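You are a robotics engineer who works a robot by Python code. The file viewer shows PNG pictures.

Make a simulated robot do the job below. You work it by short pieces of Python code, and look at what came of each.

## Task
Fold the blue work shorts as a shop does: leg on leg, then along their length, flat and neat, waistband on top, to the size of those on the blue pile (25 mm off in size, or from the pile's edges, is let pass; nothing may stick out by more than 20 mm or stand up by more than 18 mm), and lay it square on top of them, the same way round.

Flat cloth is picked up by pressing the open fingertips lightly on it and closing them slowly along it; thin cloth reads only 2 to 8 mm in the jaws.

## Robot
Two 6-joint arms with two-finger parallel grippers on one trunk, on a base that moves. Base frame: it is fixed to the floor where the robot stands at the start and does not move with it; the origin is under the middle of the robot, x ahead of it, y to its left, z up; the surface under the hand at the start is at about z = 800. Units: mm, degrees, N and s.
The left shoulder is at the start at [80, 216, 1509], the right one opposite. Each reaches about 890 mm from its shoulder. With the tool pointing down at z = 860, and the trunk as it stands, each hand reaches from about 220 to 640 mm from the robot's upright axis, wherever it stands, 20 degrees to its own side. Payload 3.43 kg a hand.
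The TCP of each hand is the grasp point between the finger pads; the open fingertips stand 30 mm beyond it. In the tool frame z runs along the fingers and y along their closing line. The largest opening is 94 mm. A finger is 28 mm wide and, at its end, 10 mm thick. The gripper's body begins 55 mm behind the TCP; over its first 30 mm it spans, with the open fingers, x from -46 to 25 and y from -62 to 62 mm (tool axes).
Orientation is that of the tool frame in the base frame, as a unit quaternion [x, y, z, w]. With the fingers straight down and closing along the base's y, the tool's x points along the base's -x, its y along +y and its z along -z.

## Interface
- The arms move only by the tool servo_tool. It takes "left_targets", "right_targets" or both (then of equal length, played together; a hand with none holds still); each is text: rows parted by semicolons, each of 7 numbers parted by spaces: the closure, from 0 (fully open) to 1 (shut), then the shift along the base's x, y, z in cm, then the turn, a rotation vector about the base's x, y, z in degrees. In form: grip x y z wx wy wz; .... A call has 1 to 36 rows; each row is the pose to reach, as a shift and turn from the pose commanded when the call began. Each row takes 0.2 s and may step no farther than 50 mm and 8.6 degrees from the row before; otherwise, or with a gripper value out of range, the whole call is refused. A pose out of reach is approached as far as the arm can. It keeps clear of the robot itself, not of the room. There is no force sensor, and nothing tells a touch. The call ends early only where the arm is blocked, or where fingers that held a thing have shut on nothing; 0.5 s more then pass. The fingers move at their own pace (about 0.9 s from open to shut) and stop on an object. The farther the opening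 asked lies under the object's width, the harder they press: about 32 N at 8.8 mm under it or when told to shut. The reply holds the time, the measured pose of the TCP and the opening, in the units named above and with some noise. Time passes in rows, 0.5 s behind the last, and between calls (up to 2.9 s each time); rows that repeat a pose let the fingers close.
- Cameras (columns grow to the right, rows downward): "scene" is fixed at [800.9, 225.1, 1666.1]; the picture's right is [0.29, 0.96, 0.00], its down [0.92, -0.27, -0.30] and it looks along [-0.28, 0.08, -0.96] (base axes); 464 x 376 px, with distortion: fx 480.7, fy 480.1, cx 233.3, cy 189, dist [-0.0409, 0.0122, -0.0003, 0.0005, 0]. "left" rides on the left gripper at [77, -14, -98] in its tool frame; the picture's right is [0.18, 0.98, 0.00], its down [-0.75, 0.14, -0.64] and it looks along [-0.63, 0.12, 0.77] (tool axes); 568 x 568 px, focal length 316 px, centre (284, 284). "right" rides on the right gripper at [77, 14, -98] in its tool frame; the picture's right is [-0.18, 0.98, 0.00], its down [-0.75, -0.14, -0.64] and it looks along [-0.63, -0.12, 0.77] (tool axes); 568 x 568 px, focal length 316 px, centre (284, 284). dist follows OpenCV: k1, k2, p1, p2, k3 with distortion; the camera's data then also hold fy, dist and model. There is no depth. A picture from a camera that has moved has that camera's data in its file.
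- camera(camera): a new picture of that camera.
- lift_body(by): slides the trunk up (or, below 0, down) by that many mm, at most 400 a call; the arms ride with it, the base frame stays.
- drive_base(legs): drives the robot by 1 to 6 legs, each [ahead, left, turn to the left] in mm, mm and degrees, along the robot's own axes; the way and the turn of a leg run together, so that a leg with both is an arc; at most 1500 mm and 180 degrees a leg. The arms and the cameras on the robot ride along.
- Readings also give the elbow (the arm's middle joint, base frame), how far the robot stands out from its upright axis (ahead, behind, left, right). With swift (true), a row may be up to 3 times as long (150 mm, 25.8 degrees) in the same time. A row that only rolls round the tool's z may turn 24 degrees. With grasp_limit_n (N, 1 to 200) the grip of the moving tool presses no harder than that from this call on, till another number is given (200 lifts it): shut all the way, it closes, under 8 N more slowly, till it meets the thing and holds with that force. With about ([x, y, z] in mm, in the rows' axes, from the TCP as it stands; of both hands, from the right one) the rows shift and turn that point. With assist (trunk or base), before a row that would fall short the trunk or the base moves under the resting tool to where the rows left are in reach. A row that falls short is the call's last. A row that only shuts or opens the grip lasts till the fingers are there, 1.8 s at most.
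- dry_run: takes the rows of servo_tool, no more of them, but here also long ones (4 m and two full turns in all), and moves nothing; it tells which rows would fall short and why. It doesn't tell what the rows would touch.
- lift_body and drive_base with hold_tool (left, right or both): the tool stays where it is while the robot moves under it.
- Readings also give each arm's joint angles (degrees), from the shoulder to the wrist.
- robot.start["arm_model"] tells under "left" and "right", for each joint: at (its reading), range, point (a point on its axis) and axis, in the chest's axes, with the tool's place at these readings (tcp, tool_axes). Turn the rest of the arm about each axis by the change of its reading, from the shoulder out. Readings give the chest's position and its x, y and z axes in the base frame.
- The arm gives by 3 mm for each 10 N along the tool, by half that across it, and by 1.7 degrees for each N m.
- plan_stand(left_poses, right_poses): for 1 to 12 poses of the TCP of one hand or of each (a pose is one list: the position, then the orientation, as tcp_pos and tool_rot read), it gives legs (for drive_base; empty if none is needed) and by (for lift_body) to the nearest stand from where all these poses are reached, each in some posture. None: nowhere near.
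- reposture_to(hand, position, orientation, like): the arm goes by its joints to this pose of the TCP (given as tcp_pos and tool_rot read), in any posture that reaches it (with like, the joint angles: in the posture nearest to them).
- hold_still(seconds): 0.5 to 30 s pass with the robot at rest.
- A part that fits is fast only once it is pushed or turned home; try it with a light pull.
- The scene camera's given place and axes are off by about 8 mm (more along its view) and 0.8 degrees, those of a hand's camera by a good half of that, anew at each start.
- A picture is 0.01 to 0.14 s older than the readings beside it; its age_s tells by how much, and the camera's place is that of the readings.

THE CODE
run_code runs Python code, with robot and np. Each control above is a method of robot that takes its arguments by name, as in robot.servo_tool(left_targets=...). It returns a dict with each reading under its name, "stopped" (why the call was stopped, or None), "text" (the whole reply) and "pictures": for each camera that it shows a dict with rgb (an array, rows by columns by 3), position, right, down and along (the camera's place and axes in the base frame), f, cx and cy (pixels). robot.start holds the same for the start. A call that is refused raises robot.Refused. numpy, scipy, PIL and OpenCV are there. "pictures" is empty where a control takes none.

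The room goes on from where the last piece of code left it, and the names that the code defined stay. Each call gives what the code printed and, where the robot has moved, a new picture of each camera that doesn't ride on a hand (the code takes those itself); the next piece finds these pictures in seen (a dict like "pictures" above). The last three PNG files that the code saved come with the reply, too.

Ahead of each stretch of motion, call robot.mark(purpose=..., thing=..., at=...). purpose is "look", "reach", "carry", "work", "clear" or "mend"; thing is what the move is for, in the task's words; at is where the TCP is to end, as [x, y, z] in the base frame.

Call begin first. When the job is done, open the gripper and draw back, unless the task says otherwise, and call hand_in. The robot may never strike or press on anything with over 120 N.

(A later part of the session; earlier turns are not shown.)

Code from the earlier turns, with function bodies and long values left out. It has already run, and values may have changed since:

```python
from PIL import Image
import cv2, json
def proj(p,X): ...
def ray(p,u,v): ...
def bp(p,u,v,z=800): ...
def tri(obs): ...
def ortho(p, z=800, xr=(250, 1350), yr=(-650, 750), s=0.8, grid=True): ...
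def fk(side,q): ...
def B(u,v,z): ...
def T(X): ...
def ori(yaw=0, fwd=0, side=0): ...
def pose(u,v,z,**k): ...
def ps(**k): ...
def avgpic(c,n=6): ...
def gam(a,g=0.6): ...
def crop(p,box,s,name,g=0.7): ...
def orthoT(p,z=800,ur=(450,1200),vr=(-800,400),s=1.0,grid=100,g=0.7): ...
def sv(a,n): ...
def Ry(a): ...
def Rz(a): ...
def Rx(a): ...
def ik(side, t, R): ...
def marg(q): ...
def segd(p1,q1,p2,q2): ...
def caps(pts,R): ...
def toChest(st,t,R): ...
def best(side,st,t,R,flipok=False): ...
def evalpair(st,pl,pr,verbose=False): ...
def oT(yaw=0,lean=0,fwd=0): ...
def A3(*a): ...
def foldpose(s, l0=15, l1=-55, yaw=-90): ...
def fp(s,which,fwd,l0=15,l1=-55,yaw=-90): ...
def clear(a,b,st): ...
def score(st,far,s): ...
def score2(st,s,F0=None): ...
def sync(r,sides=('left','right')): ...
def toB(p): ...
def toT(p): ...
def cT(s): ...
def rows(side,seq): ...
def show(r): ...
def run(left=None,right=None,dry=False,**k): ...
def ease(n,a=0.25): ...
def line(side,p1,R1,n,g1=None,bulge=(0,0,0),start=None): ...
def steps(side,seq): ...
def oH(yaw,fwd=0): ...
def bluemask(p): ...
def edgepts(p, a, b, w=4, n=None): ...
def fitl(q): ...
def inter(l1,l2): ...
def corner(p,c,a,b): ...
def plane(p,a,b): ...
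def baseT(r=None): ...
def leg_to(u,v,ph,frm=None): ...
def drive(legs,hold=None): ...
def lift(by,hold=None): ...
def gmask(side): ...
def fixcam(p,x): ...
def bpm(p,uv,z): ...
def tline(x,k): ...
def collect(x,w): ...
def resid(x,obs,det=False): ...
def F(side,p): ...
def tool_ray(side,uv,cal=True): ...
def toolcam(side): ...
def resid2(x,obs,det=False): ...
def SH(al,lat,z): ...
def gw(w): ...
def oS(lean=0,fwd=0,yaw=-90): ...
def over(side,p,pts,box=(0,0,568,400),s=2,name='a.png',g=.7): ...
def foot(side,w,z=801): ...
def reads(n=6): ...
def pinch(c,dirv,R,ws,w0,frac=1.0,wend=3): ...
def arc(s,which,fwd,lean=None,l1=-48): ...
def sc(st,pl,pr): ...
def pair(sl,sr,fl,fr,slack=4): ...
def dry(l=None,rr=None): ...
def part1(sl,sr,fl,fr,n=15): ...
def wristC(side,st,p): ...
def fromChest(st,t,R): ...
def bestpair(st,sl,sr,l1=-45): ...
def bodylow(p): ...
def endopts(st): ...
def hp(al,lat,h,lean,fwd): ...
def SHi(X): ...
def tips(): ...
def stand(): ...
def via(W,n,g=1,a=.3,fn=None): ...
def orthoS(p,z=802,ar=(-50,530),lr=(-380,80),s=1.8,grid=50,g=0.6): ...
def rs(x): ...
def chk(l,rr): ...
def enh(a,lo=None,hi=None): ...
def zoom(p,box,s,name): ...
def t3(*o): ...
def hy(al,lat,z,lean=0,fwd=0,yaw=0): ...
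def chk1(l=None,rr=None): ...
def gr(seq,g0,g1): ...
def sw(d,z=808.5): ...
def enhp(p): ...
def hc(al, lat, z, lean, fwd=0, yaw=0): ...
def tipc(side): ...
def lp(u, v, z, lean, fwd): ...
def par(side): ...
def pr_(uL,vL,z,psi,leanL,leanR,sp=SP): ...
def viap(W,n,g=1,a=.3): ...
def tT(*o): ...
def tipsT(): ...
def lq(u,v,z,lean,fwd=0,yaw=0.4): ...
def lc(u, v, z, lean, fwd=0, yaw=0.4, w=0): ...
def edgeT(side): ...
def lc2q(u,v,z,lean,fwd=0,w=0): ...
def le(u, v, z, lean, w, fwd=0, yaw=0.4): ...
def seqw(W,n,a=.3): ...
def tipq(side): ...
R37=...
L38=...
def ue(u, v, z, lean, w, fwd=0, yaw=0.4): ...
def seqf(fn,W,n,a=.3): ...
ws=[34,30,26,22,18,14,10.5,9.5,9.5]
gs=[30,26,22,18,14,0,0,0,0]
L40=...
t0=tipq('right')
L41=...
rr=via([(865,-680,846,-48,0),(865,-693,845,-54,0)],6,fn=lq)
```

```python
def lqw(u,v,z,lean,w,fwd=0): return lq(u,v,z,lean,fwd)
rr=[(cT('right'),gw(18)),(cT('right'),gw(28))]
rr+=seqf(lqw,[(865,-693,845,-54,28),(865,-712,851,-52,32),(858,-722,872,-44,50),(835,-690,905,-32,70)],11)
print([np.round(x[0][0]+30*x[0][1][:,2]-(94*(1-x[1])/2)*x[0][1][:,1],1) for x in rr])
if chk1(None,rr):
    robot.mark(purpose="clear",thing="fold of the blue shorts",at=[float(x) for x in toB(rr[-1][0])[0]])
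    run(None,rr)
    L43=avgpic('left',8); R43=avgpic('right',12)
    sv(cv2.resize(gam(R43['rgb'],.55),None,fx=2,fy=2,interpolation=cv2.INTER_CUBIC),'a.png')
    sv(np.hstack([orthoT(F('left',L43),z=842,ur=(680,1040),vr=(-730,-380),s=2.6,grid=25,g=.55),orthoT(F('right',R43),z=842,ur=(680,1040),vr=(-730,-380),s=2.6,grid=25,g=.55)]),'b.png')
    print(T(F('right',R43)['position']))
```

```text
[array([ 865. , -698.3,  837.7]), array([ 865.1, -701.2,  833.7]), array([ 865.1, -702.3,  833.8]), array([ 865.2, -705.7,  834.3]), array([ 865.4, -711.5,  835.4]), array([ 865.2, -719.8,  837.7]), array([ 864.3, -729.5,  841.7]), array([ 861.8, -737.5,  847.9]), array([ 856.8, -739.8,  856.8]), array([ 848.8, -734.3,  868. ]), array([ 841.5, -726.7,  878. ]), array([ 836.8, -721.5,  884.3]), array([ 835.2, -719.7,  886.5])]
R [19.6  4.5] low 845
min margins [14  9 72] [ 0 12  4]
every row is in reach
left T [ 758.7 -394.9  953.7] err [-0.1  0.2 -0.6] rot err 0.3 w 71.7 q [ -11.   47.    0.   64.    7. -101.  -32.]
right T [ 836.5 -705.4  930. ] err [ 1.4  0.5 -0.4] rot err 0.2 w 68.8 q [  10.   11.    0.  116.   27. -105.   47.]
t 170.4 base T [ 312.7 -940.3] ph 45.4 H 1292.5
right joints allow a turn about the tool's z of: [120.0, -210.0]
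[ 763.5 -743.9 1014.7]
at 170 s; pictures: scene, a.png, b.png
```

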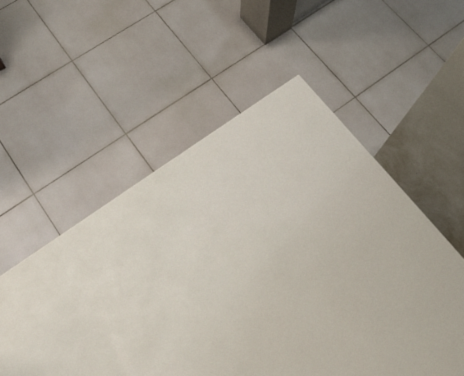

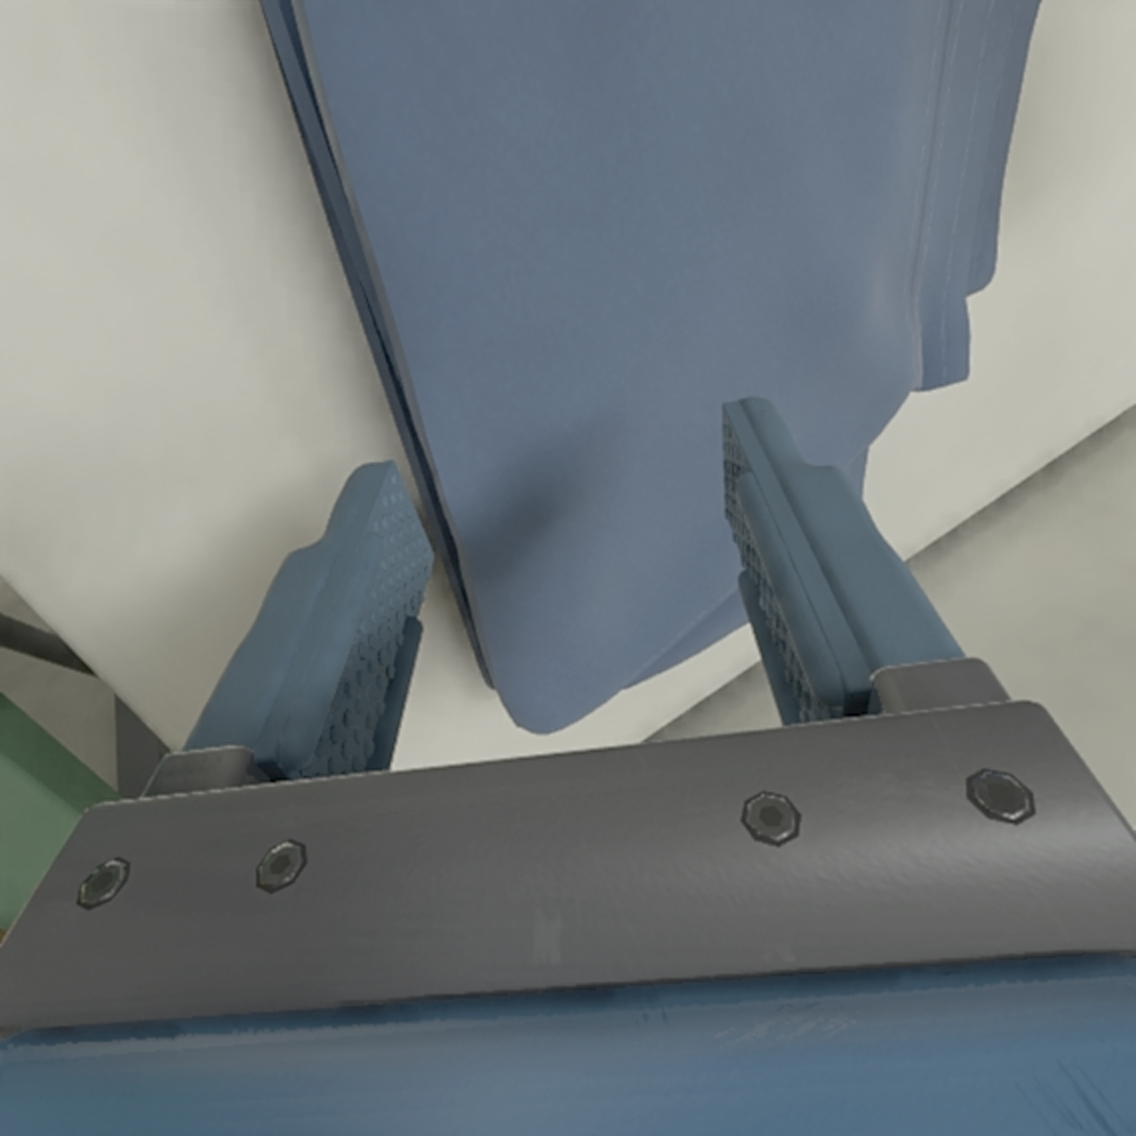

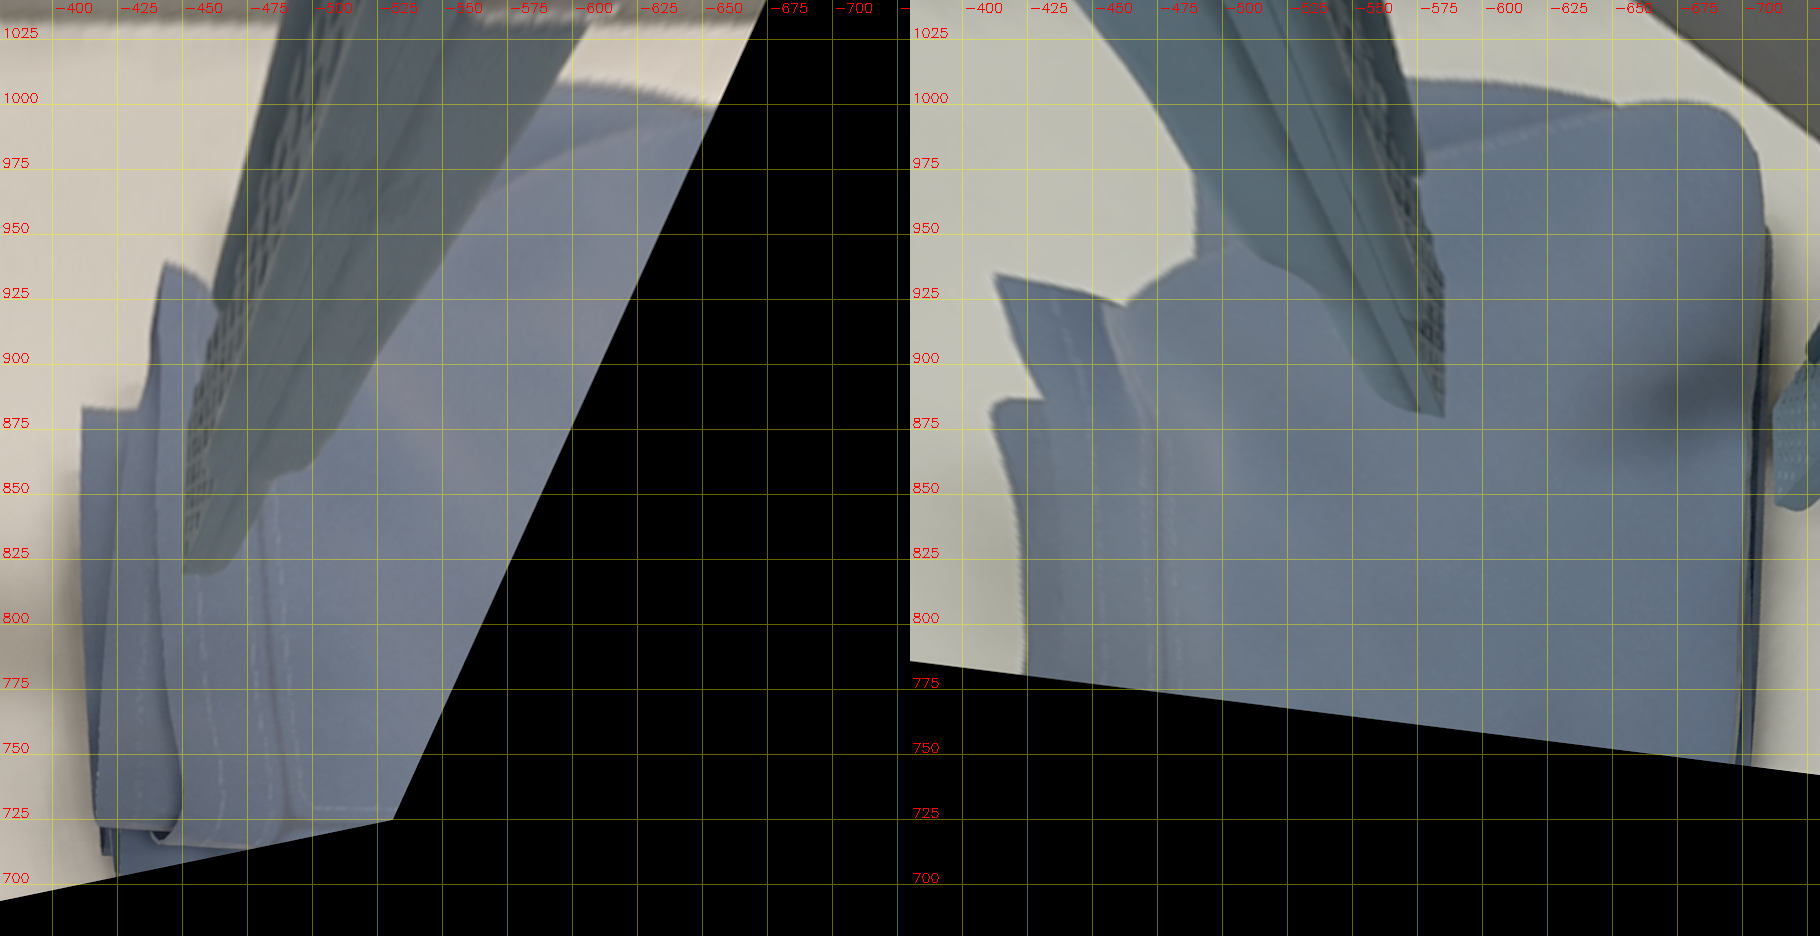

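```python
t0=tipq('right'); n=11
rr=via([(*t0,-32,0),(868,-600,893,-39,0),(900,-520,868,-44,0),lc2q(906,-514,841.0,-45)],n,fn=lq)
rr=[(p,gw(70)+(1-gw(70))*np.clip((i+1)/7,0,1)) for i,(p,_) in enumerate(rr)]
rr+=via([(906,-514,841,-45),(899,-492,841,-45)],7,fn=lc)
print([np.round(x[0][0]+30*x[0][1][:,2]-(94*(1-x[1])/2+10)*x[0][1][:,1],1) for x in rr])
if chk1(None,rr):
    robot.mark(purpose="work",thing="top leg of the blue shorts, drawn tight over the fold",at=[float(x) for x in toB(rr[-1][0])[0]])
    run(None,rr)
    L44=avgpic('left',8); R44=avgpic('right',8)
    sv(np.hstack([cv2.resize(gam(L44['rgb'],.6),None,fx=1.6,fy=1.6,interpolation=cv2.INTER_CUBIC),cv2.resize(gam(R44['rgb'],.6),None,fx=1.6,fy=1.6,interpolation=cv2.INTER_CUBIC)]),'a.png')
    sv(np.hstack([orthoT(F('left',p),z=842,ur=(680,1040),vr=(-680,-370),s=2.6,grid=25,g=.55) for p in (L43,L44)]),'b.png')
```

```text
[array([ 837.1, -718.6,  883.1]), array([ 842.7, -698.3,  883.6]), array([ 852.1, -667.2,  882.5]), array([ 865.1, -627.4,  879. ]), array([ 879.2, -586.6,  873. ]), array([ 892.4, -549.7,  865.7]), array([ 901.6, -523.5,  859. ]), array([ 905.5, -514.4,  850.8]), array([ 906.1, -513.3,  845.2]), array([ 906.1, -513.8,  842. ]), array([ 906., -514.,  841.]), array([ 905.7, -512.9,  841. ]), array([ 904.6, -509.7,  841. ]), array([ 903.2, -505.2,  841. ]), array([ 901.8, -500.8,  841. ]), array([ 900.4, -496.3,  841. ]), array([ 899.3, -493.1,  841. ]), array([ 899., -492.,  841.])]
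R [39.2  2.6] low 864
min margins [14 10 85] [0 0 0]
every row is in reach
left T [ 758.3 -395.1  954.4] err [-0.5 -0.1  0.1] rot err 0.3 w 71.7 q [ -11.   47.    0.   64.    7. -101.  -31.]
right T [ 900.6 -506.1  869.3] err [1.5 0.  0. ] rot err 0.3 w 4.2 q [  0.  31.   0.  68.  33. -67.  41.]
t 174.5 base T [ 312.7 -940.2] ph 45.4 H 1292.4
right joints allow a turn about the tool's z of: [130.0, -210.0]
at 175 s; pictures: scene, a.png, b.png
```

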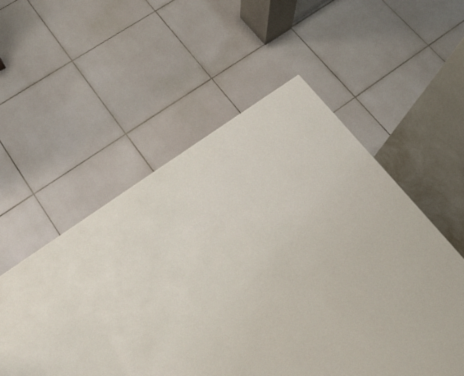

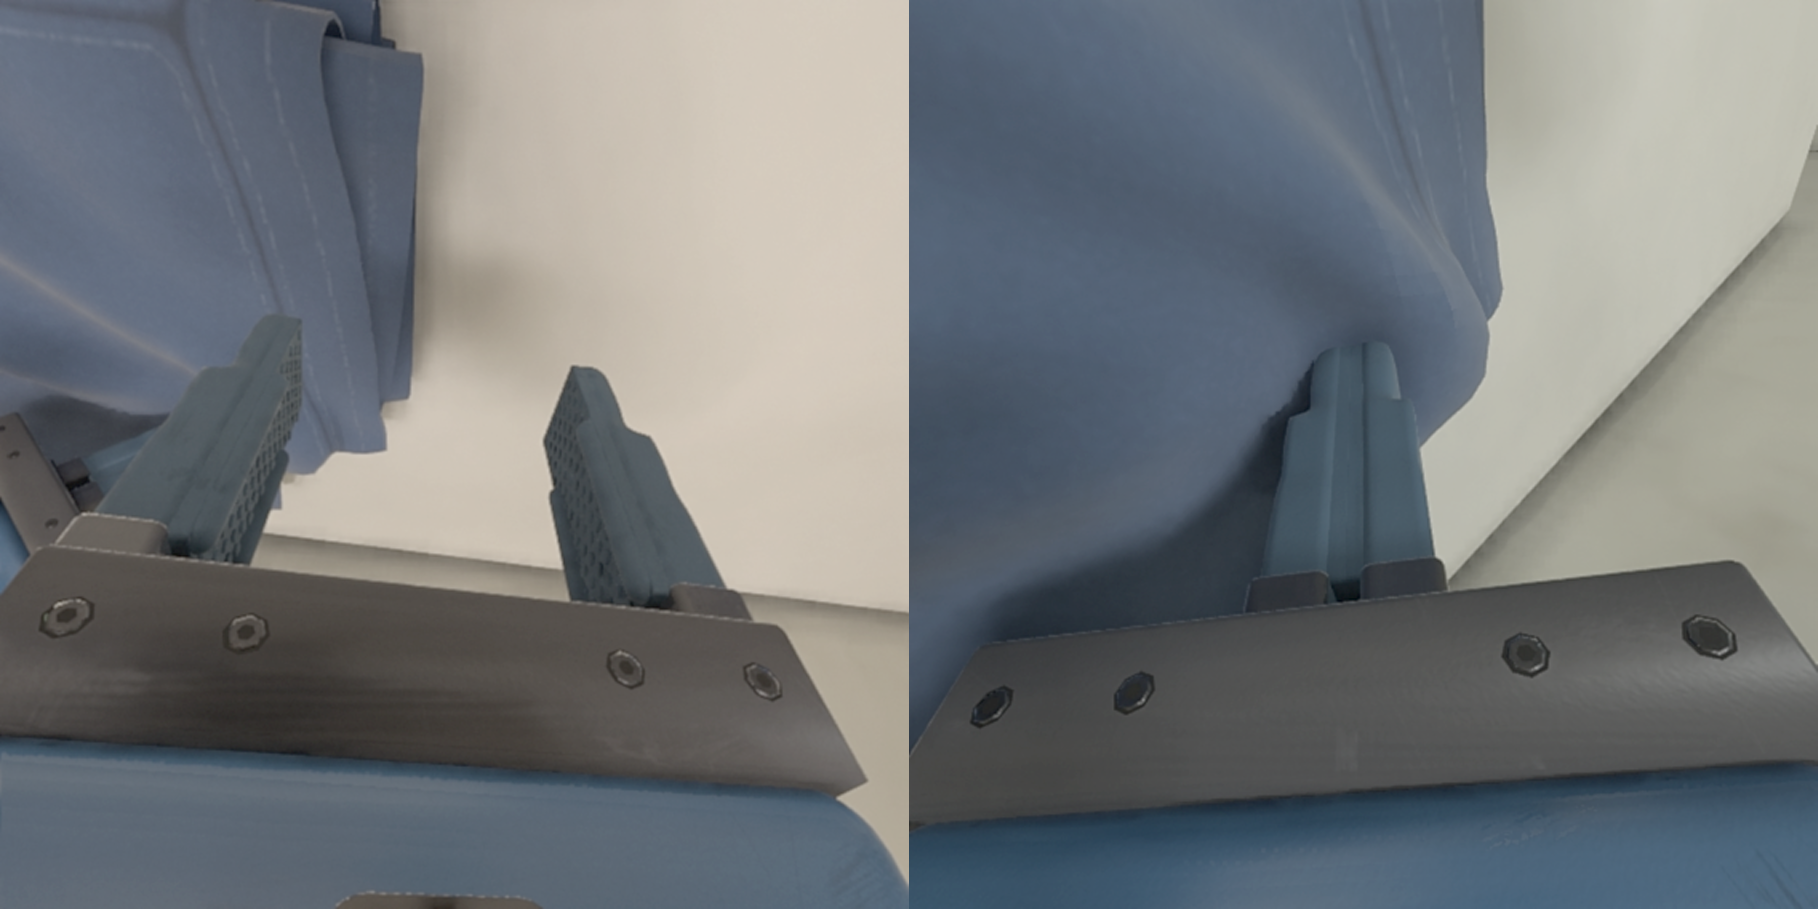

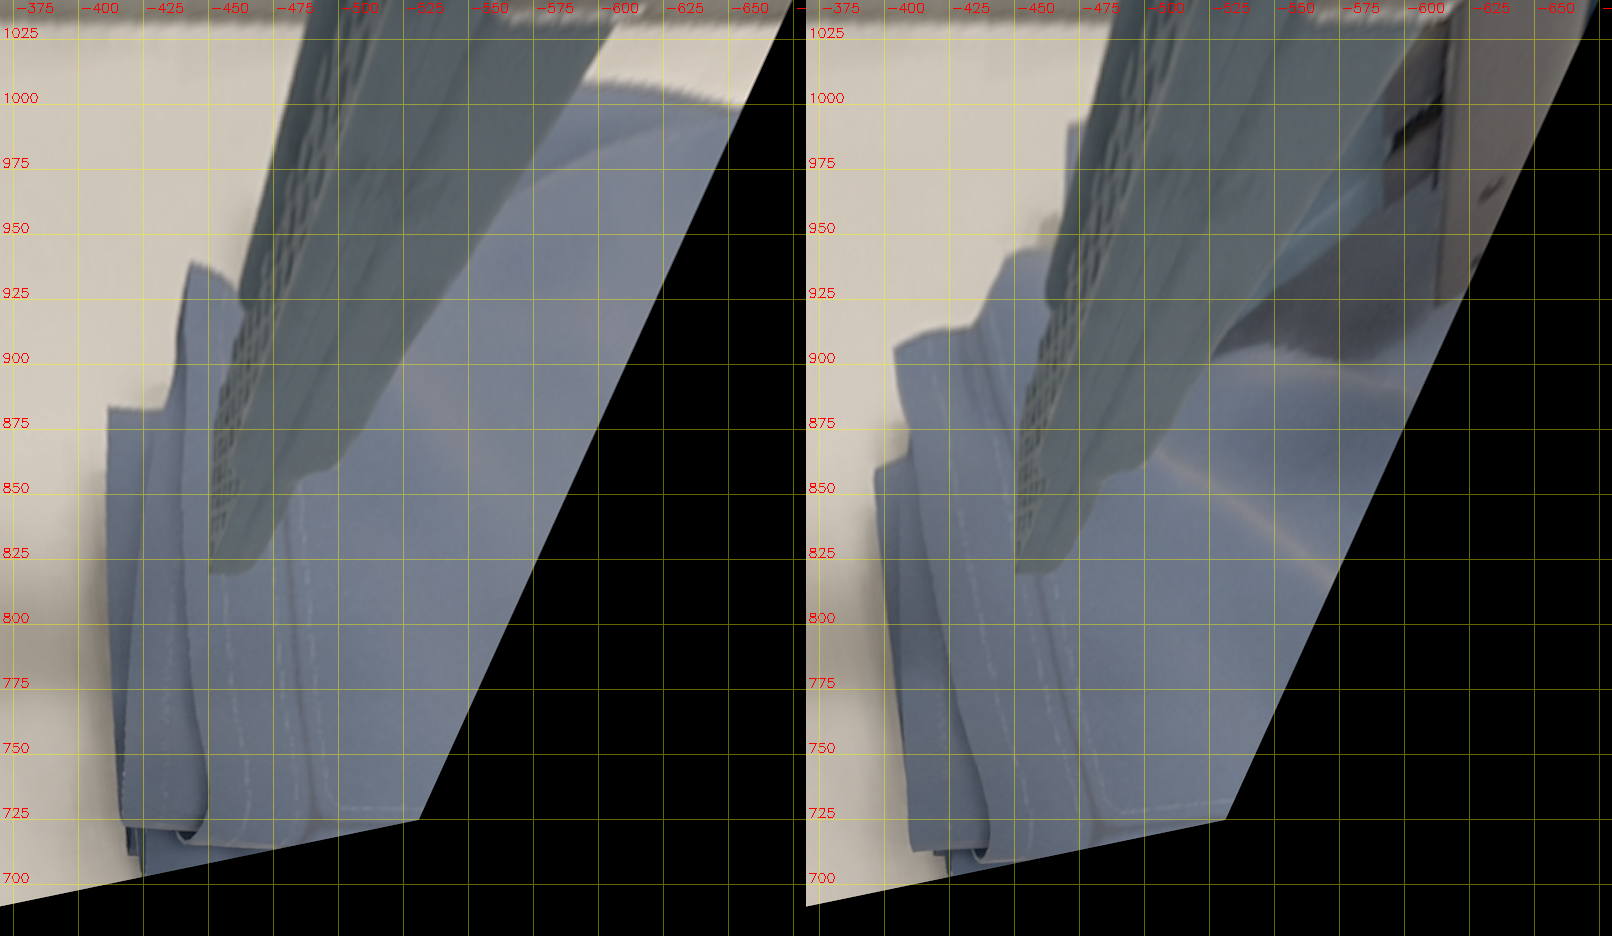

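```python
r=robot.camera(camera='right'); print({k:r[k] for k in r if 'open' in k or 'grip' in k or 'width' in k}); print(r['text'][:900])
a=np.array(Image.fromarray(gam(R44['rgb'],.5)).crop((220,170,340,330)).resize((720,960),Image.BICUBIC))
b=np.array(Image.fromarray(gam(R37['rgb'],.5)).crop((220,170,340,330)).resize((720,960),Image.BICUBIC))
sv(np.hstack([a,b]),'a.png')
```

```text
{}
taken
at 175 s; pictures: a.png
```

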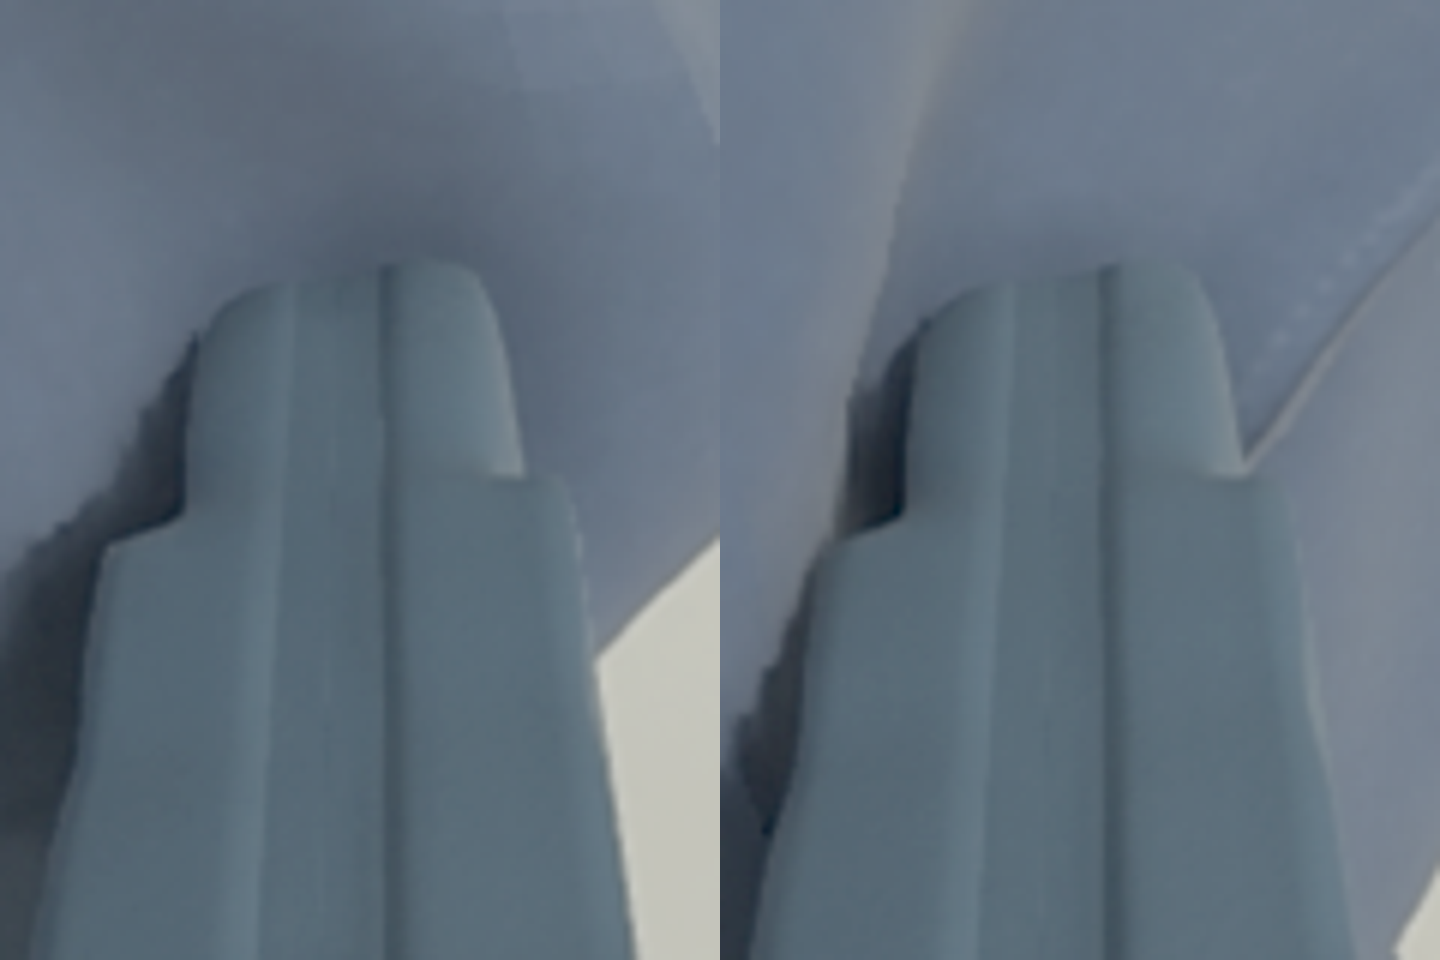

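```python
t0=tipq('right'); n=12
rr=via([(*t0,-45,0),(898,-490,878,-45,0),(876,-580,903,-39,0),(840,-680,905,-32,0)],n,fn=lq)
rr=[(p,1+(gw(60)-1)*np.clip((i-4)/6,0,1)) for i,(p,_) in enumerate(rr)]
print([np.round(x[0][0]+30*x[0][1][:,2]-(94*(1-x[1])/2+10)*x[0][1][:,1],1) for x in rr])
if chk1(None,rr):
    robot.mark(purpose="reach",thing="fold of the blue shorts",at=[float(x) for x in toB(rr[-1][0])[0]])
    run(None,rr,grasp_limit_n=200)
    L45=avgpic('left',8); R45=avgpic('right',12)
    sv(np.hstack([cv2.resize(gam(L45['rgb'],.6),None,fx=1.6,fy=1.6,interpolation=cv2.INTER_CUBIC),cv2.resize(gam(R45['rgb'],.6),None,fx=1.6,fy=1.6,interpolation=cv2.INTER_CUBIC)]),'a.png')
    sv(np.hstack([orthoT(F('left',L45),z=842,ur=(680,1040),vr=(-730,-380),s=2.6,grid=25,g=.55),orthoT(F('right',R45),z=842,ur=(680,1040),vr=(-730,-380),s=2.6,grid=25,g=.55)]),'b.png')
    print(T(F('right',R45)['position']))
```

```text
[array([ 899.2, -491.2,  842.5]), array([ 899.7, -488.8,  846.9]), array([ 900.2, -486.3,  854.2]), array([ 899.7, -489.3,  864.4]), array([ 896.3, -505.4,  875.3]), array([ 889.7, -538.9,  882.5]), array([ 880.4, -580.1,  887.9]), array([ 869.1, -622.2,  890. ]), array([ 857.1, -661. ,  888.9]), array([ 847.8, -690. ,  886.5]), array([ 842.1, -709. ,  883.8]), array([ 840.2, -713.9,  883.8])]
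R [38.6  2.6] low 866
min margins [14 10 86] [ 0 11 11]
every row is in reach
left T [ 758.7 -395.   954. ] err [-0.1  0.1 -0.3] rot err 0.3 w 71.7 q [ -11.   47.    0.   64.    7. -101.  -32.]
right T [ 840.6 -696.1  929.8] err [ 0.5 -0.2 -0.6] rot err 0.2 w 59.5 q [  10.   12.    0.  114.   27. -105.   47.]
t 177.5 base T [ 312.7 -940.3] ph 45.4 H 1292.5
right joints allow a turn about the tool's z of: [120.0, -220.0]
[ 767.9 -734.5 1014.7]
at 178 s; pictures: scene, a.png, b.png
```

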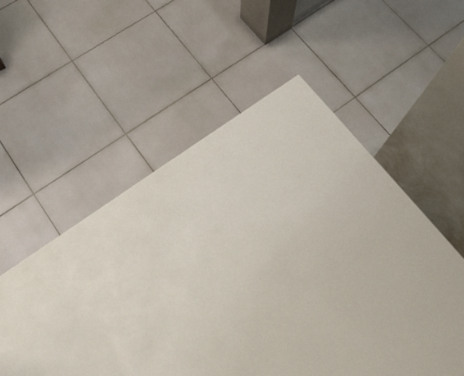

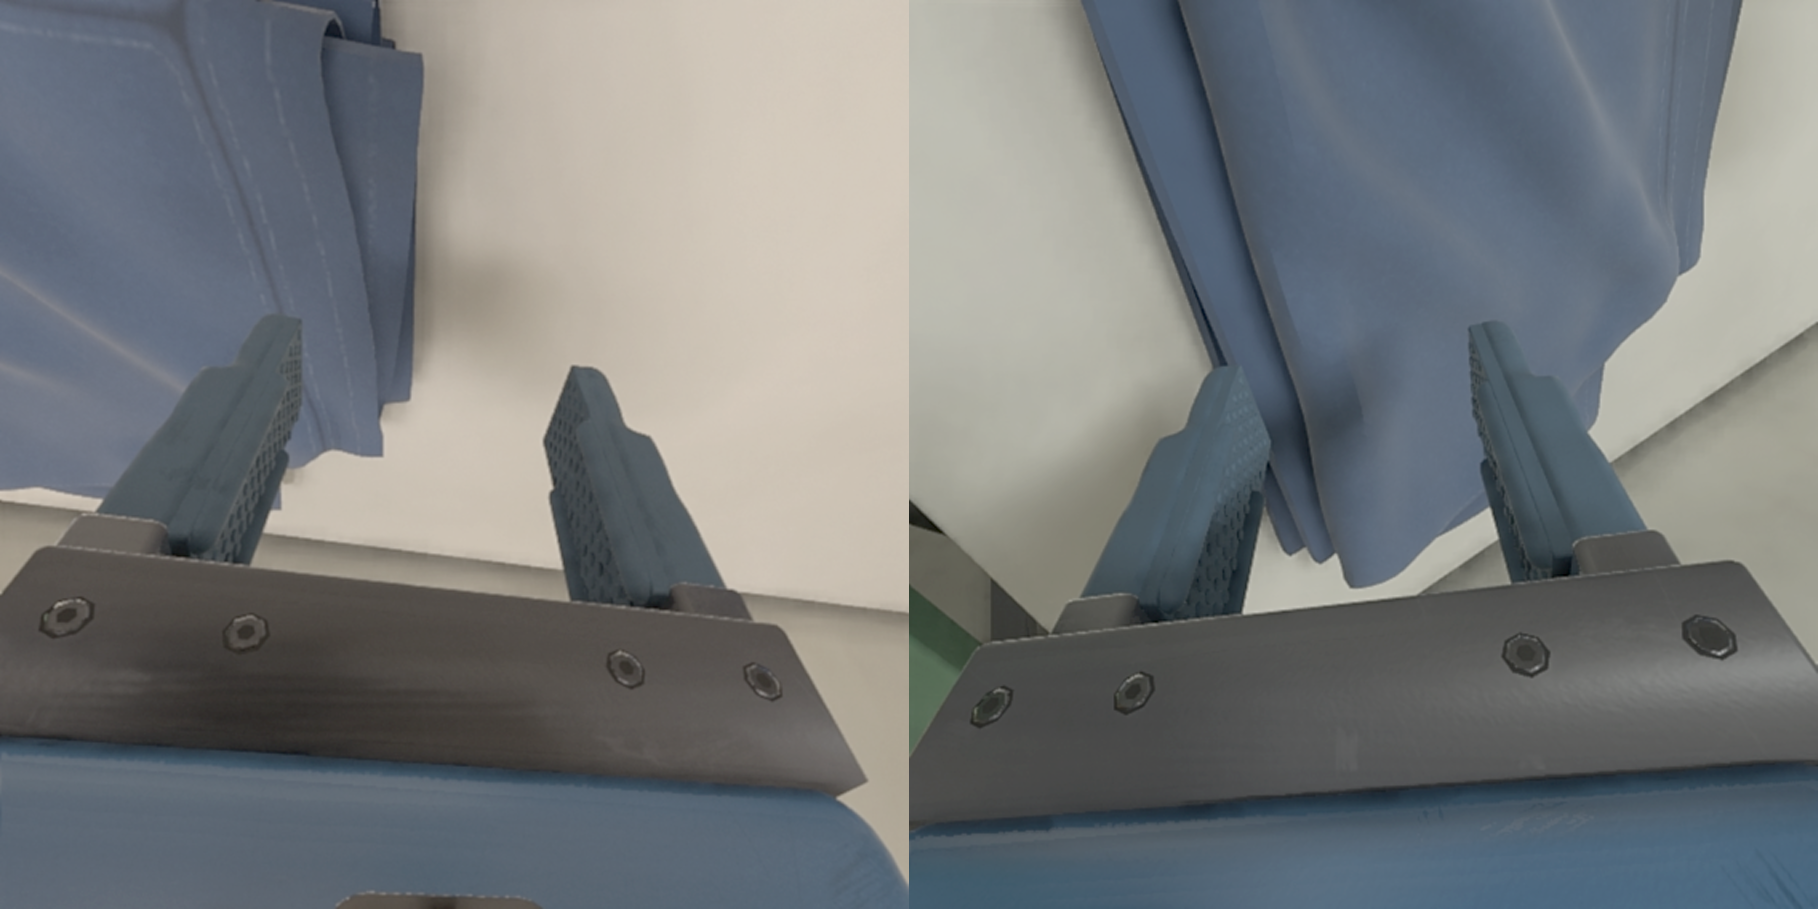

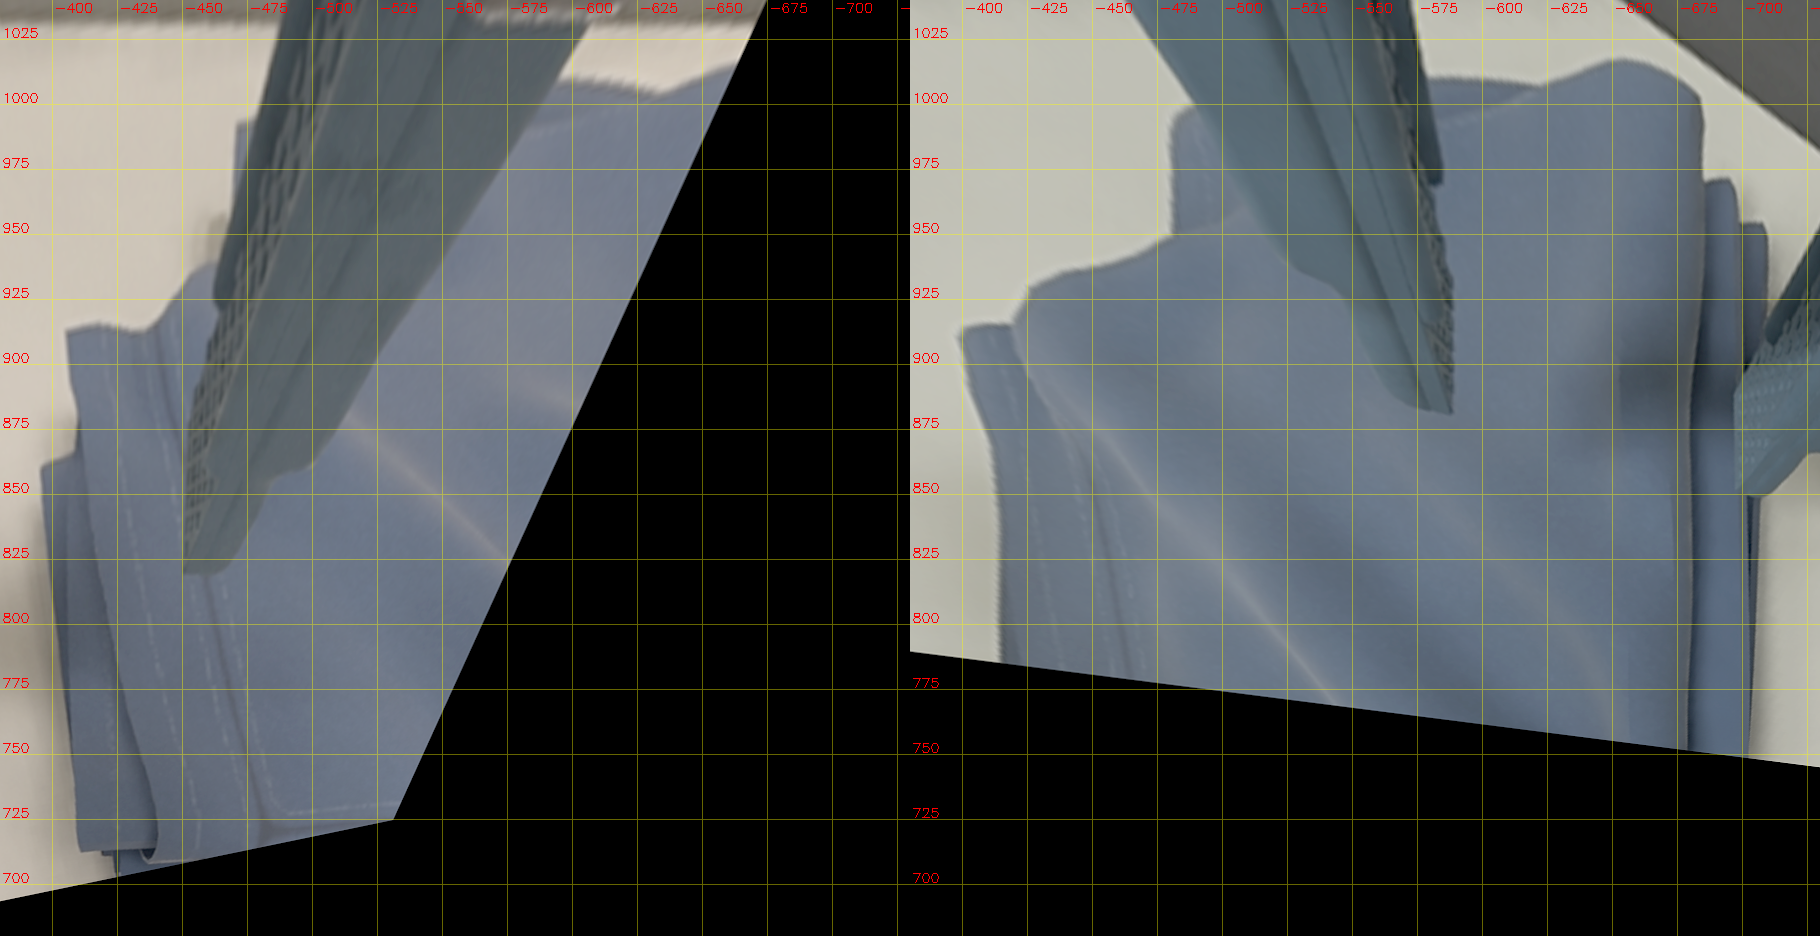

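```python
p,R=cT('right'); e0=p+30*R[:,2]+30*R[:,1]; print(e0)
rr=seqf(ue,[(*e0,-32,60),(878,-655,892,-20,46),(893,-655,858,-13.5,39),(893,-655,841.2,-13,38)],10)
print([np.round(x[0][0]+30*x[0][1][:,2]-(94*(1-x[1])/2+10)*x[0][1][:,1],1) for x in rr])
if chk1(None,rr):
    robot.mark(purpose="reach",thing="fold of the blue shorts",at=[float(x) for x in toB(rr[-1][0])[0]])
    run(None,rr)
    R46=avgpic('right',8)
    sv(cv2.resize(gam(R46['rgb'],.55),None,fx=2,fy=2,interpolation=cv2.INTER_CUBIC),'a.png')
```

```text
[ 839.8 -654.6  920.9]
[array([ 843.3, -713.6,  883.5]), array([ 852.5, -712.5,  882.2]), array([ 866.7, -710.2,  878.8]), array([ 880.3, -707.1,  871.3]), array([ 888.7, -704.6,  860. ]), array([ 892.9, -702.8,  848.3]), array([ 894.3, -702. ,  839.4]), array([ 894. , -701.8,  834.1]), array([ 893.5, -701.8,  831.3]), array([ 893.3, -701.8,  830.4])]
R [17.3  4.6] low 906
min margins [14  6 88] [0 2 0]
every row is in reach
left T [ 758.4 -395.2  954.1] err [-0.4 -0.1 -0.2] rot err 0.4 w 71.7 q [ -11.   47.    0.   64.    7. -101.  -32.]
right T [ 894.6 -680.   867.1] err [1.5 0.3 0.9] rot err 0.2 w 38.7 q [   6.   23.    0.   91.   10. -105.   42.]
t 179.9 base T [ 312.7 -940.3] ph 45.4 H 1292.6
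right joints allow a turn about the tool's z of: [130.0, -210.0]
at 180 s; pictures: scene, a.png
```

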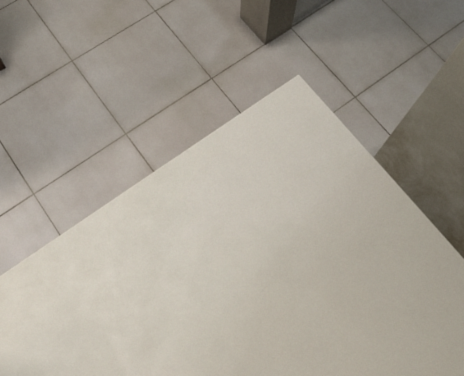

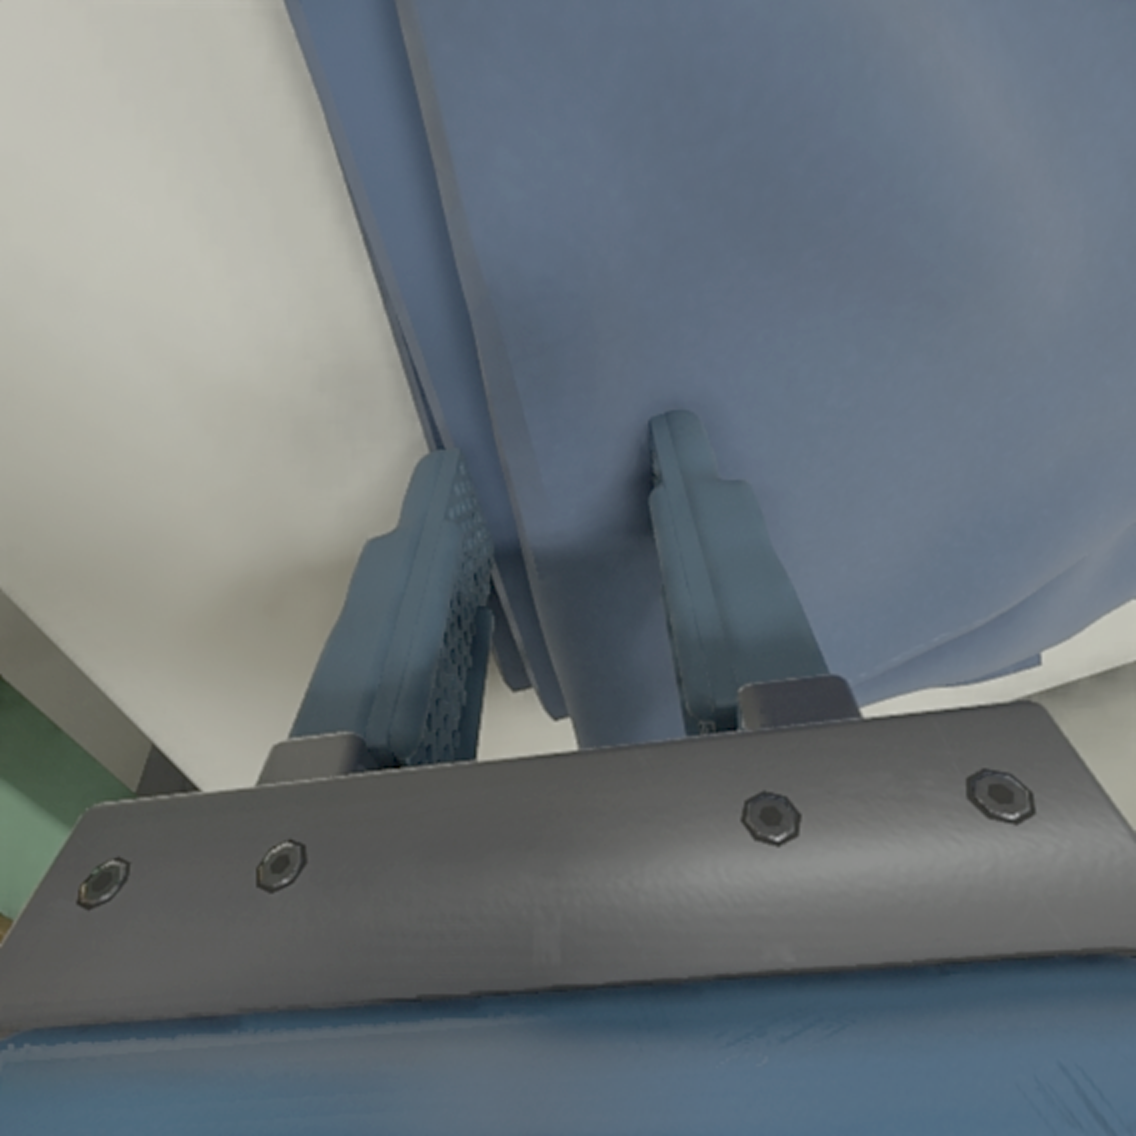

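```python
ws=[38,34,30,26,22,18,14,10.5,8,7]
gs=[34,30,26,22,18,14,0,0,0,0]
rr=[(ue(893,-655,841.2 if i<7 else 841.6,-13,w),gw(g)) for i,(w,g) in enumerate(zip(ws,gs))]
if chk1(None,rr):
    robot.mark(purpose="reach",thing="fold of the blue shorts, pinched",at=[float(x) for x in toB(rr[-1][0])[0]])
    r=run(None,rr,grasp_limit_n=12)
    t0=tipq('right'); print(t0)
    if 3<r['right_width']<12:
        rr=via([(*t0,-13,0),(893,-662,845,-26,0),(893,-671,846.5,-38,0),(893,-681,846,-48,0)],9,fn=lq)
        if chk1(None,rr):
            robot.mark(purpose="carry",thing="folded blue shorts, drawn square with the pile",at=[float(x) for x in toB(rr[-1][0])[0]])
            run(None,rr)
    L47=avgpic('left',8); R47=avgpic('right',8)
    sv(cv2.resize(gam(R47['rgb'],.55),None,fx=2,fy=2,interpolation=cv2.INTER_CUBIC),'a.png')
    sv(np.hstack([orthoT(F('left',p),z=842,ur=(680,1040),vr=(-680,-370),s=2.6,grid=25,g=.55) for p in (L45,L47)]),'b.png')
```

```text
R [2. 0.] low 906
min margins [ 14  10 114] [0 0 0]
every row is in reach
left T [ 758.5 -395.2  954.2] err [-0.3 -0.2 -0.1] rot err 0.4 w 71.7 q [ -11.   47.    0.   64.    7. -101.  -32.]
right T [ 893.7 -665.8  870.3] err [ 0.6 -0.7  0.3] rot err 0.3 w 11.5 q [   4.   25.    0.   89.   10. -105.   44.]
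t 182.9 base T [ 312.7 -940.3] ph 45.4 H 1292.5
right joints allow a turn about the tool's z of: [120.0, -210.0]
[ 893.  -658.4  840.8]
R [7.2 6. ] low 857
min margins [14 11 82] [0 0 7]
every row is in reach
left T [ 758.7 -394.8  953.9] err [-0.   0.3 -0.4] rot err 0.3 w 71.7 q [ -11.   47.    0.   64.    7. -101.  -32.]
right T [ 894.  -702.8  865.4] err [ 0.9  0.5 -0.7] rot err 0.3 w 8.4 q [ 20.  10.   0.  98.  43. -84.  30.]
t 185.2 base T [ 312.7 -940.3] ph 45.4 H 1292.5
right joints allow a turn about the tool's z of: [140.0, -200.0]
at 185 s; pictures: scene, a.png, b.png
```

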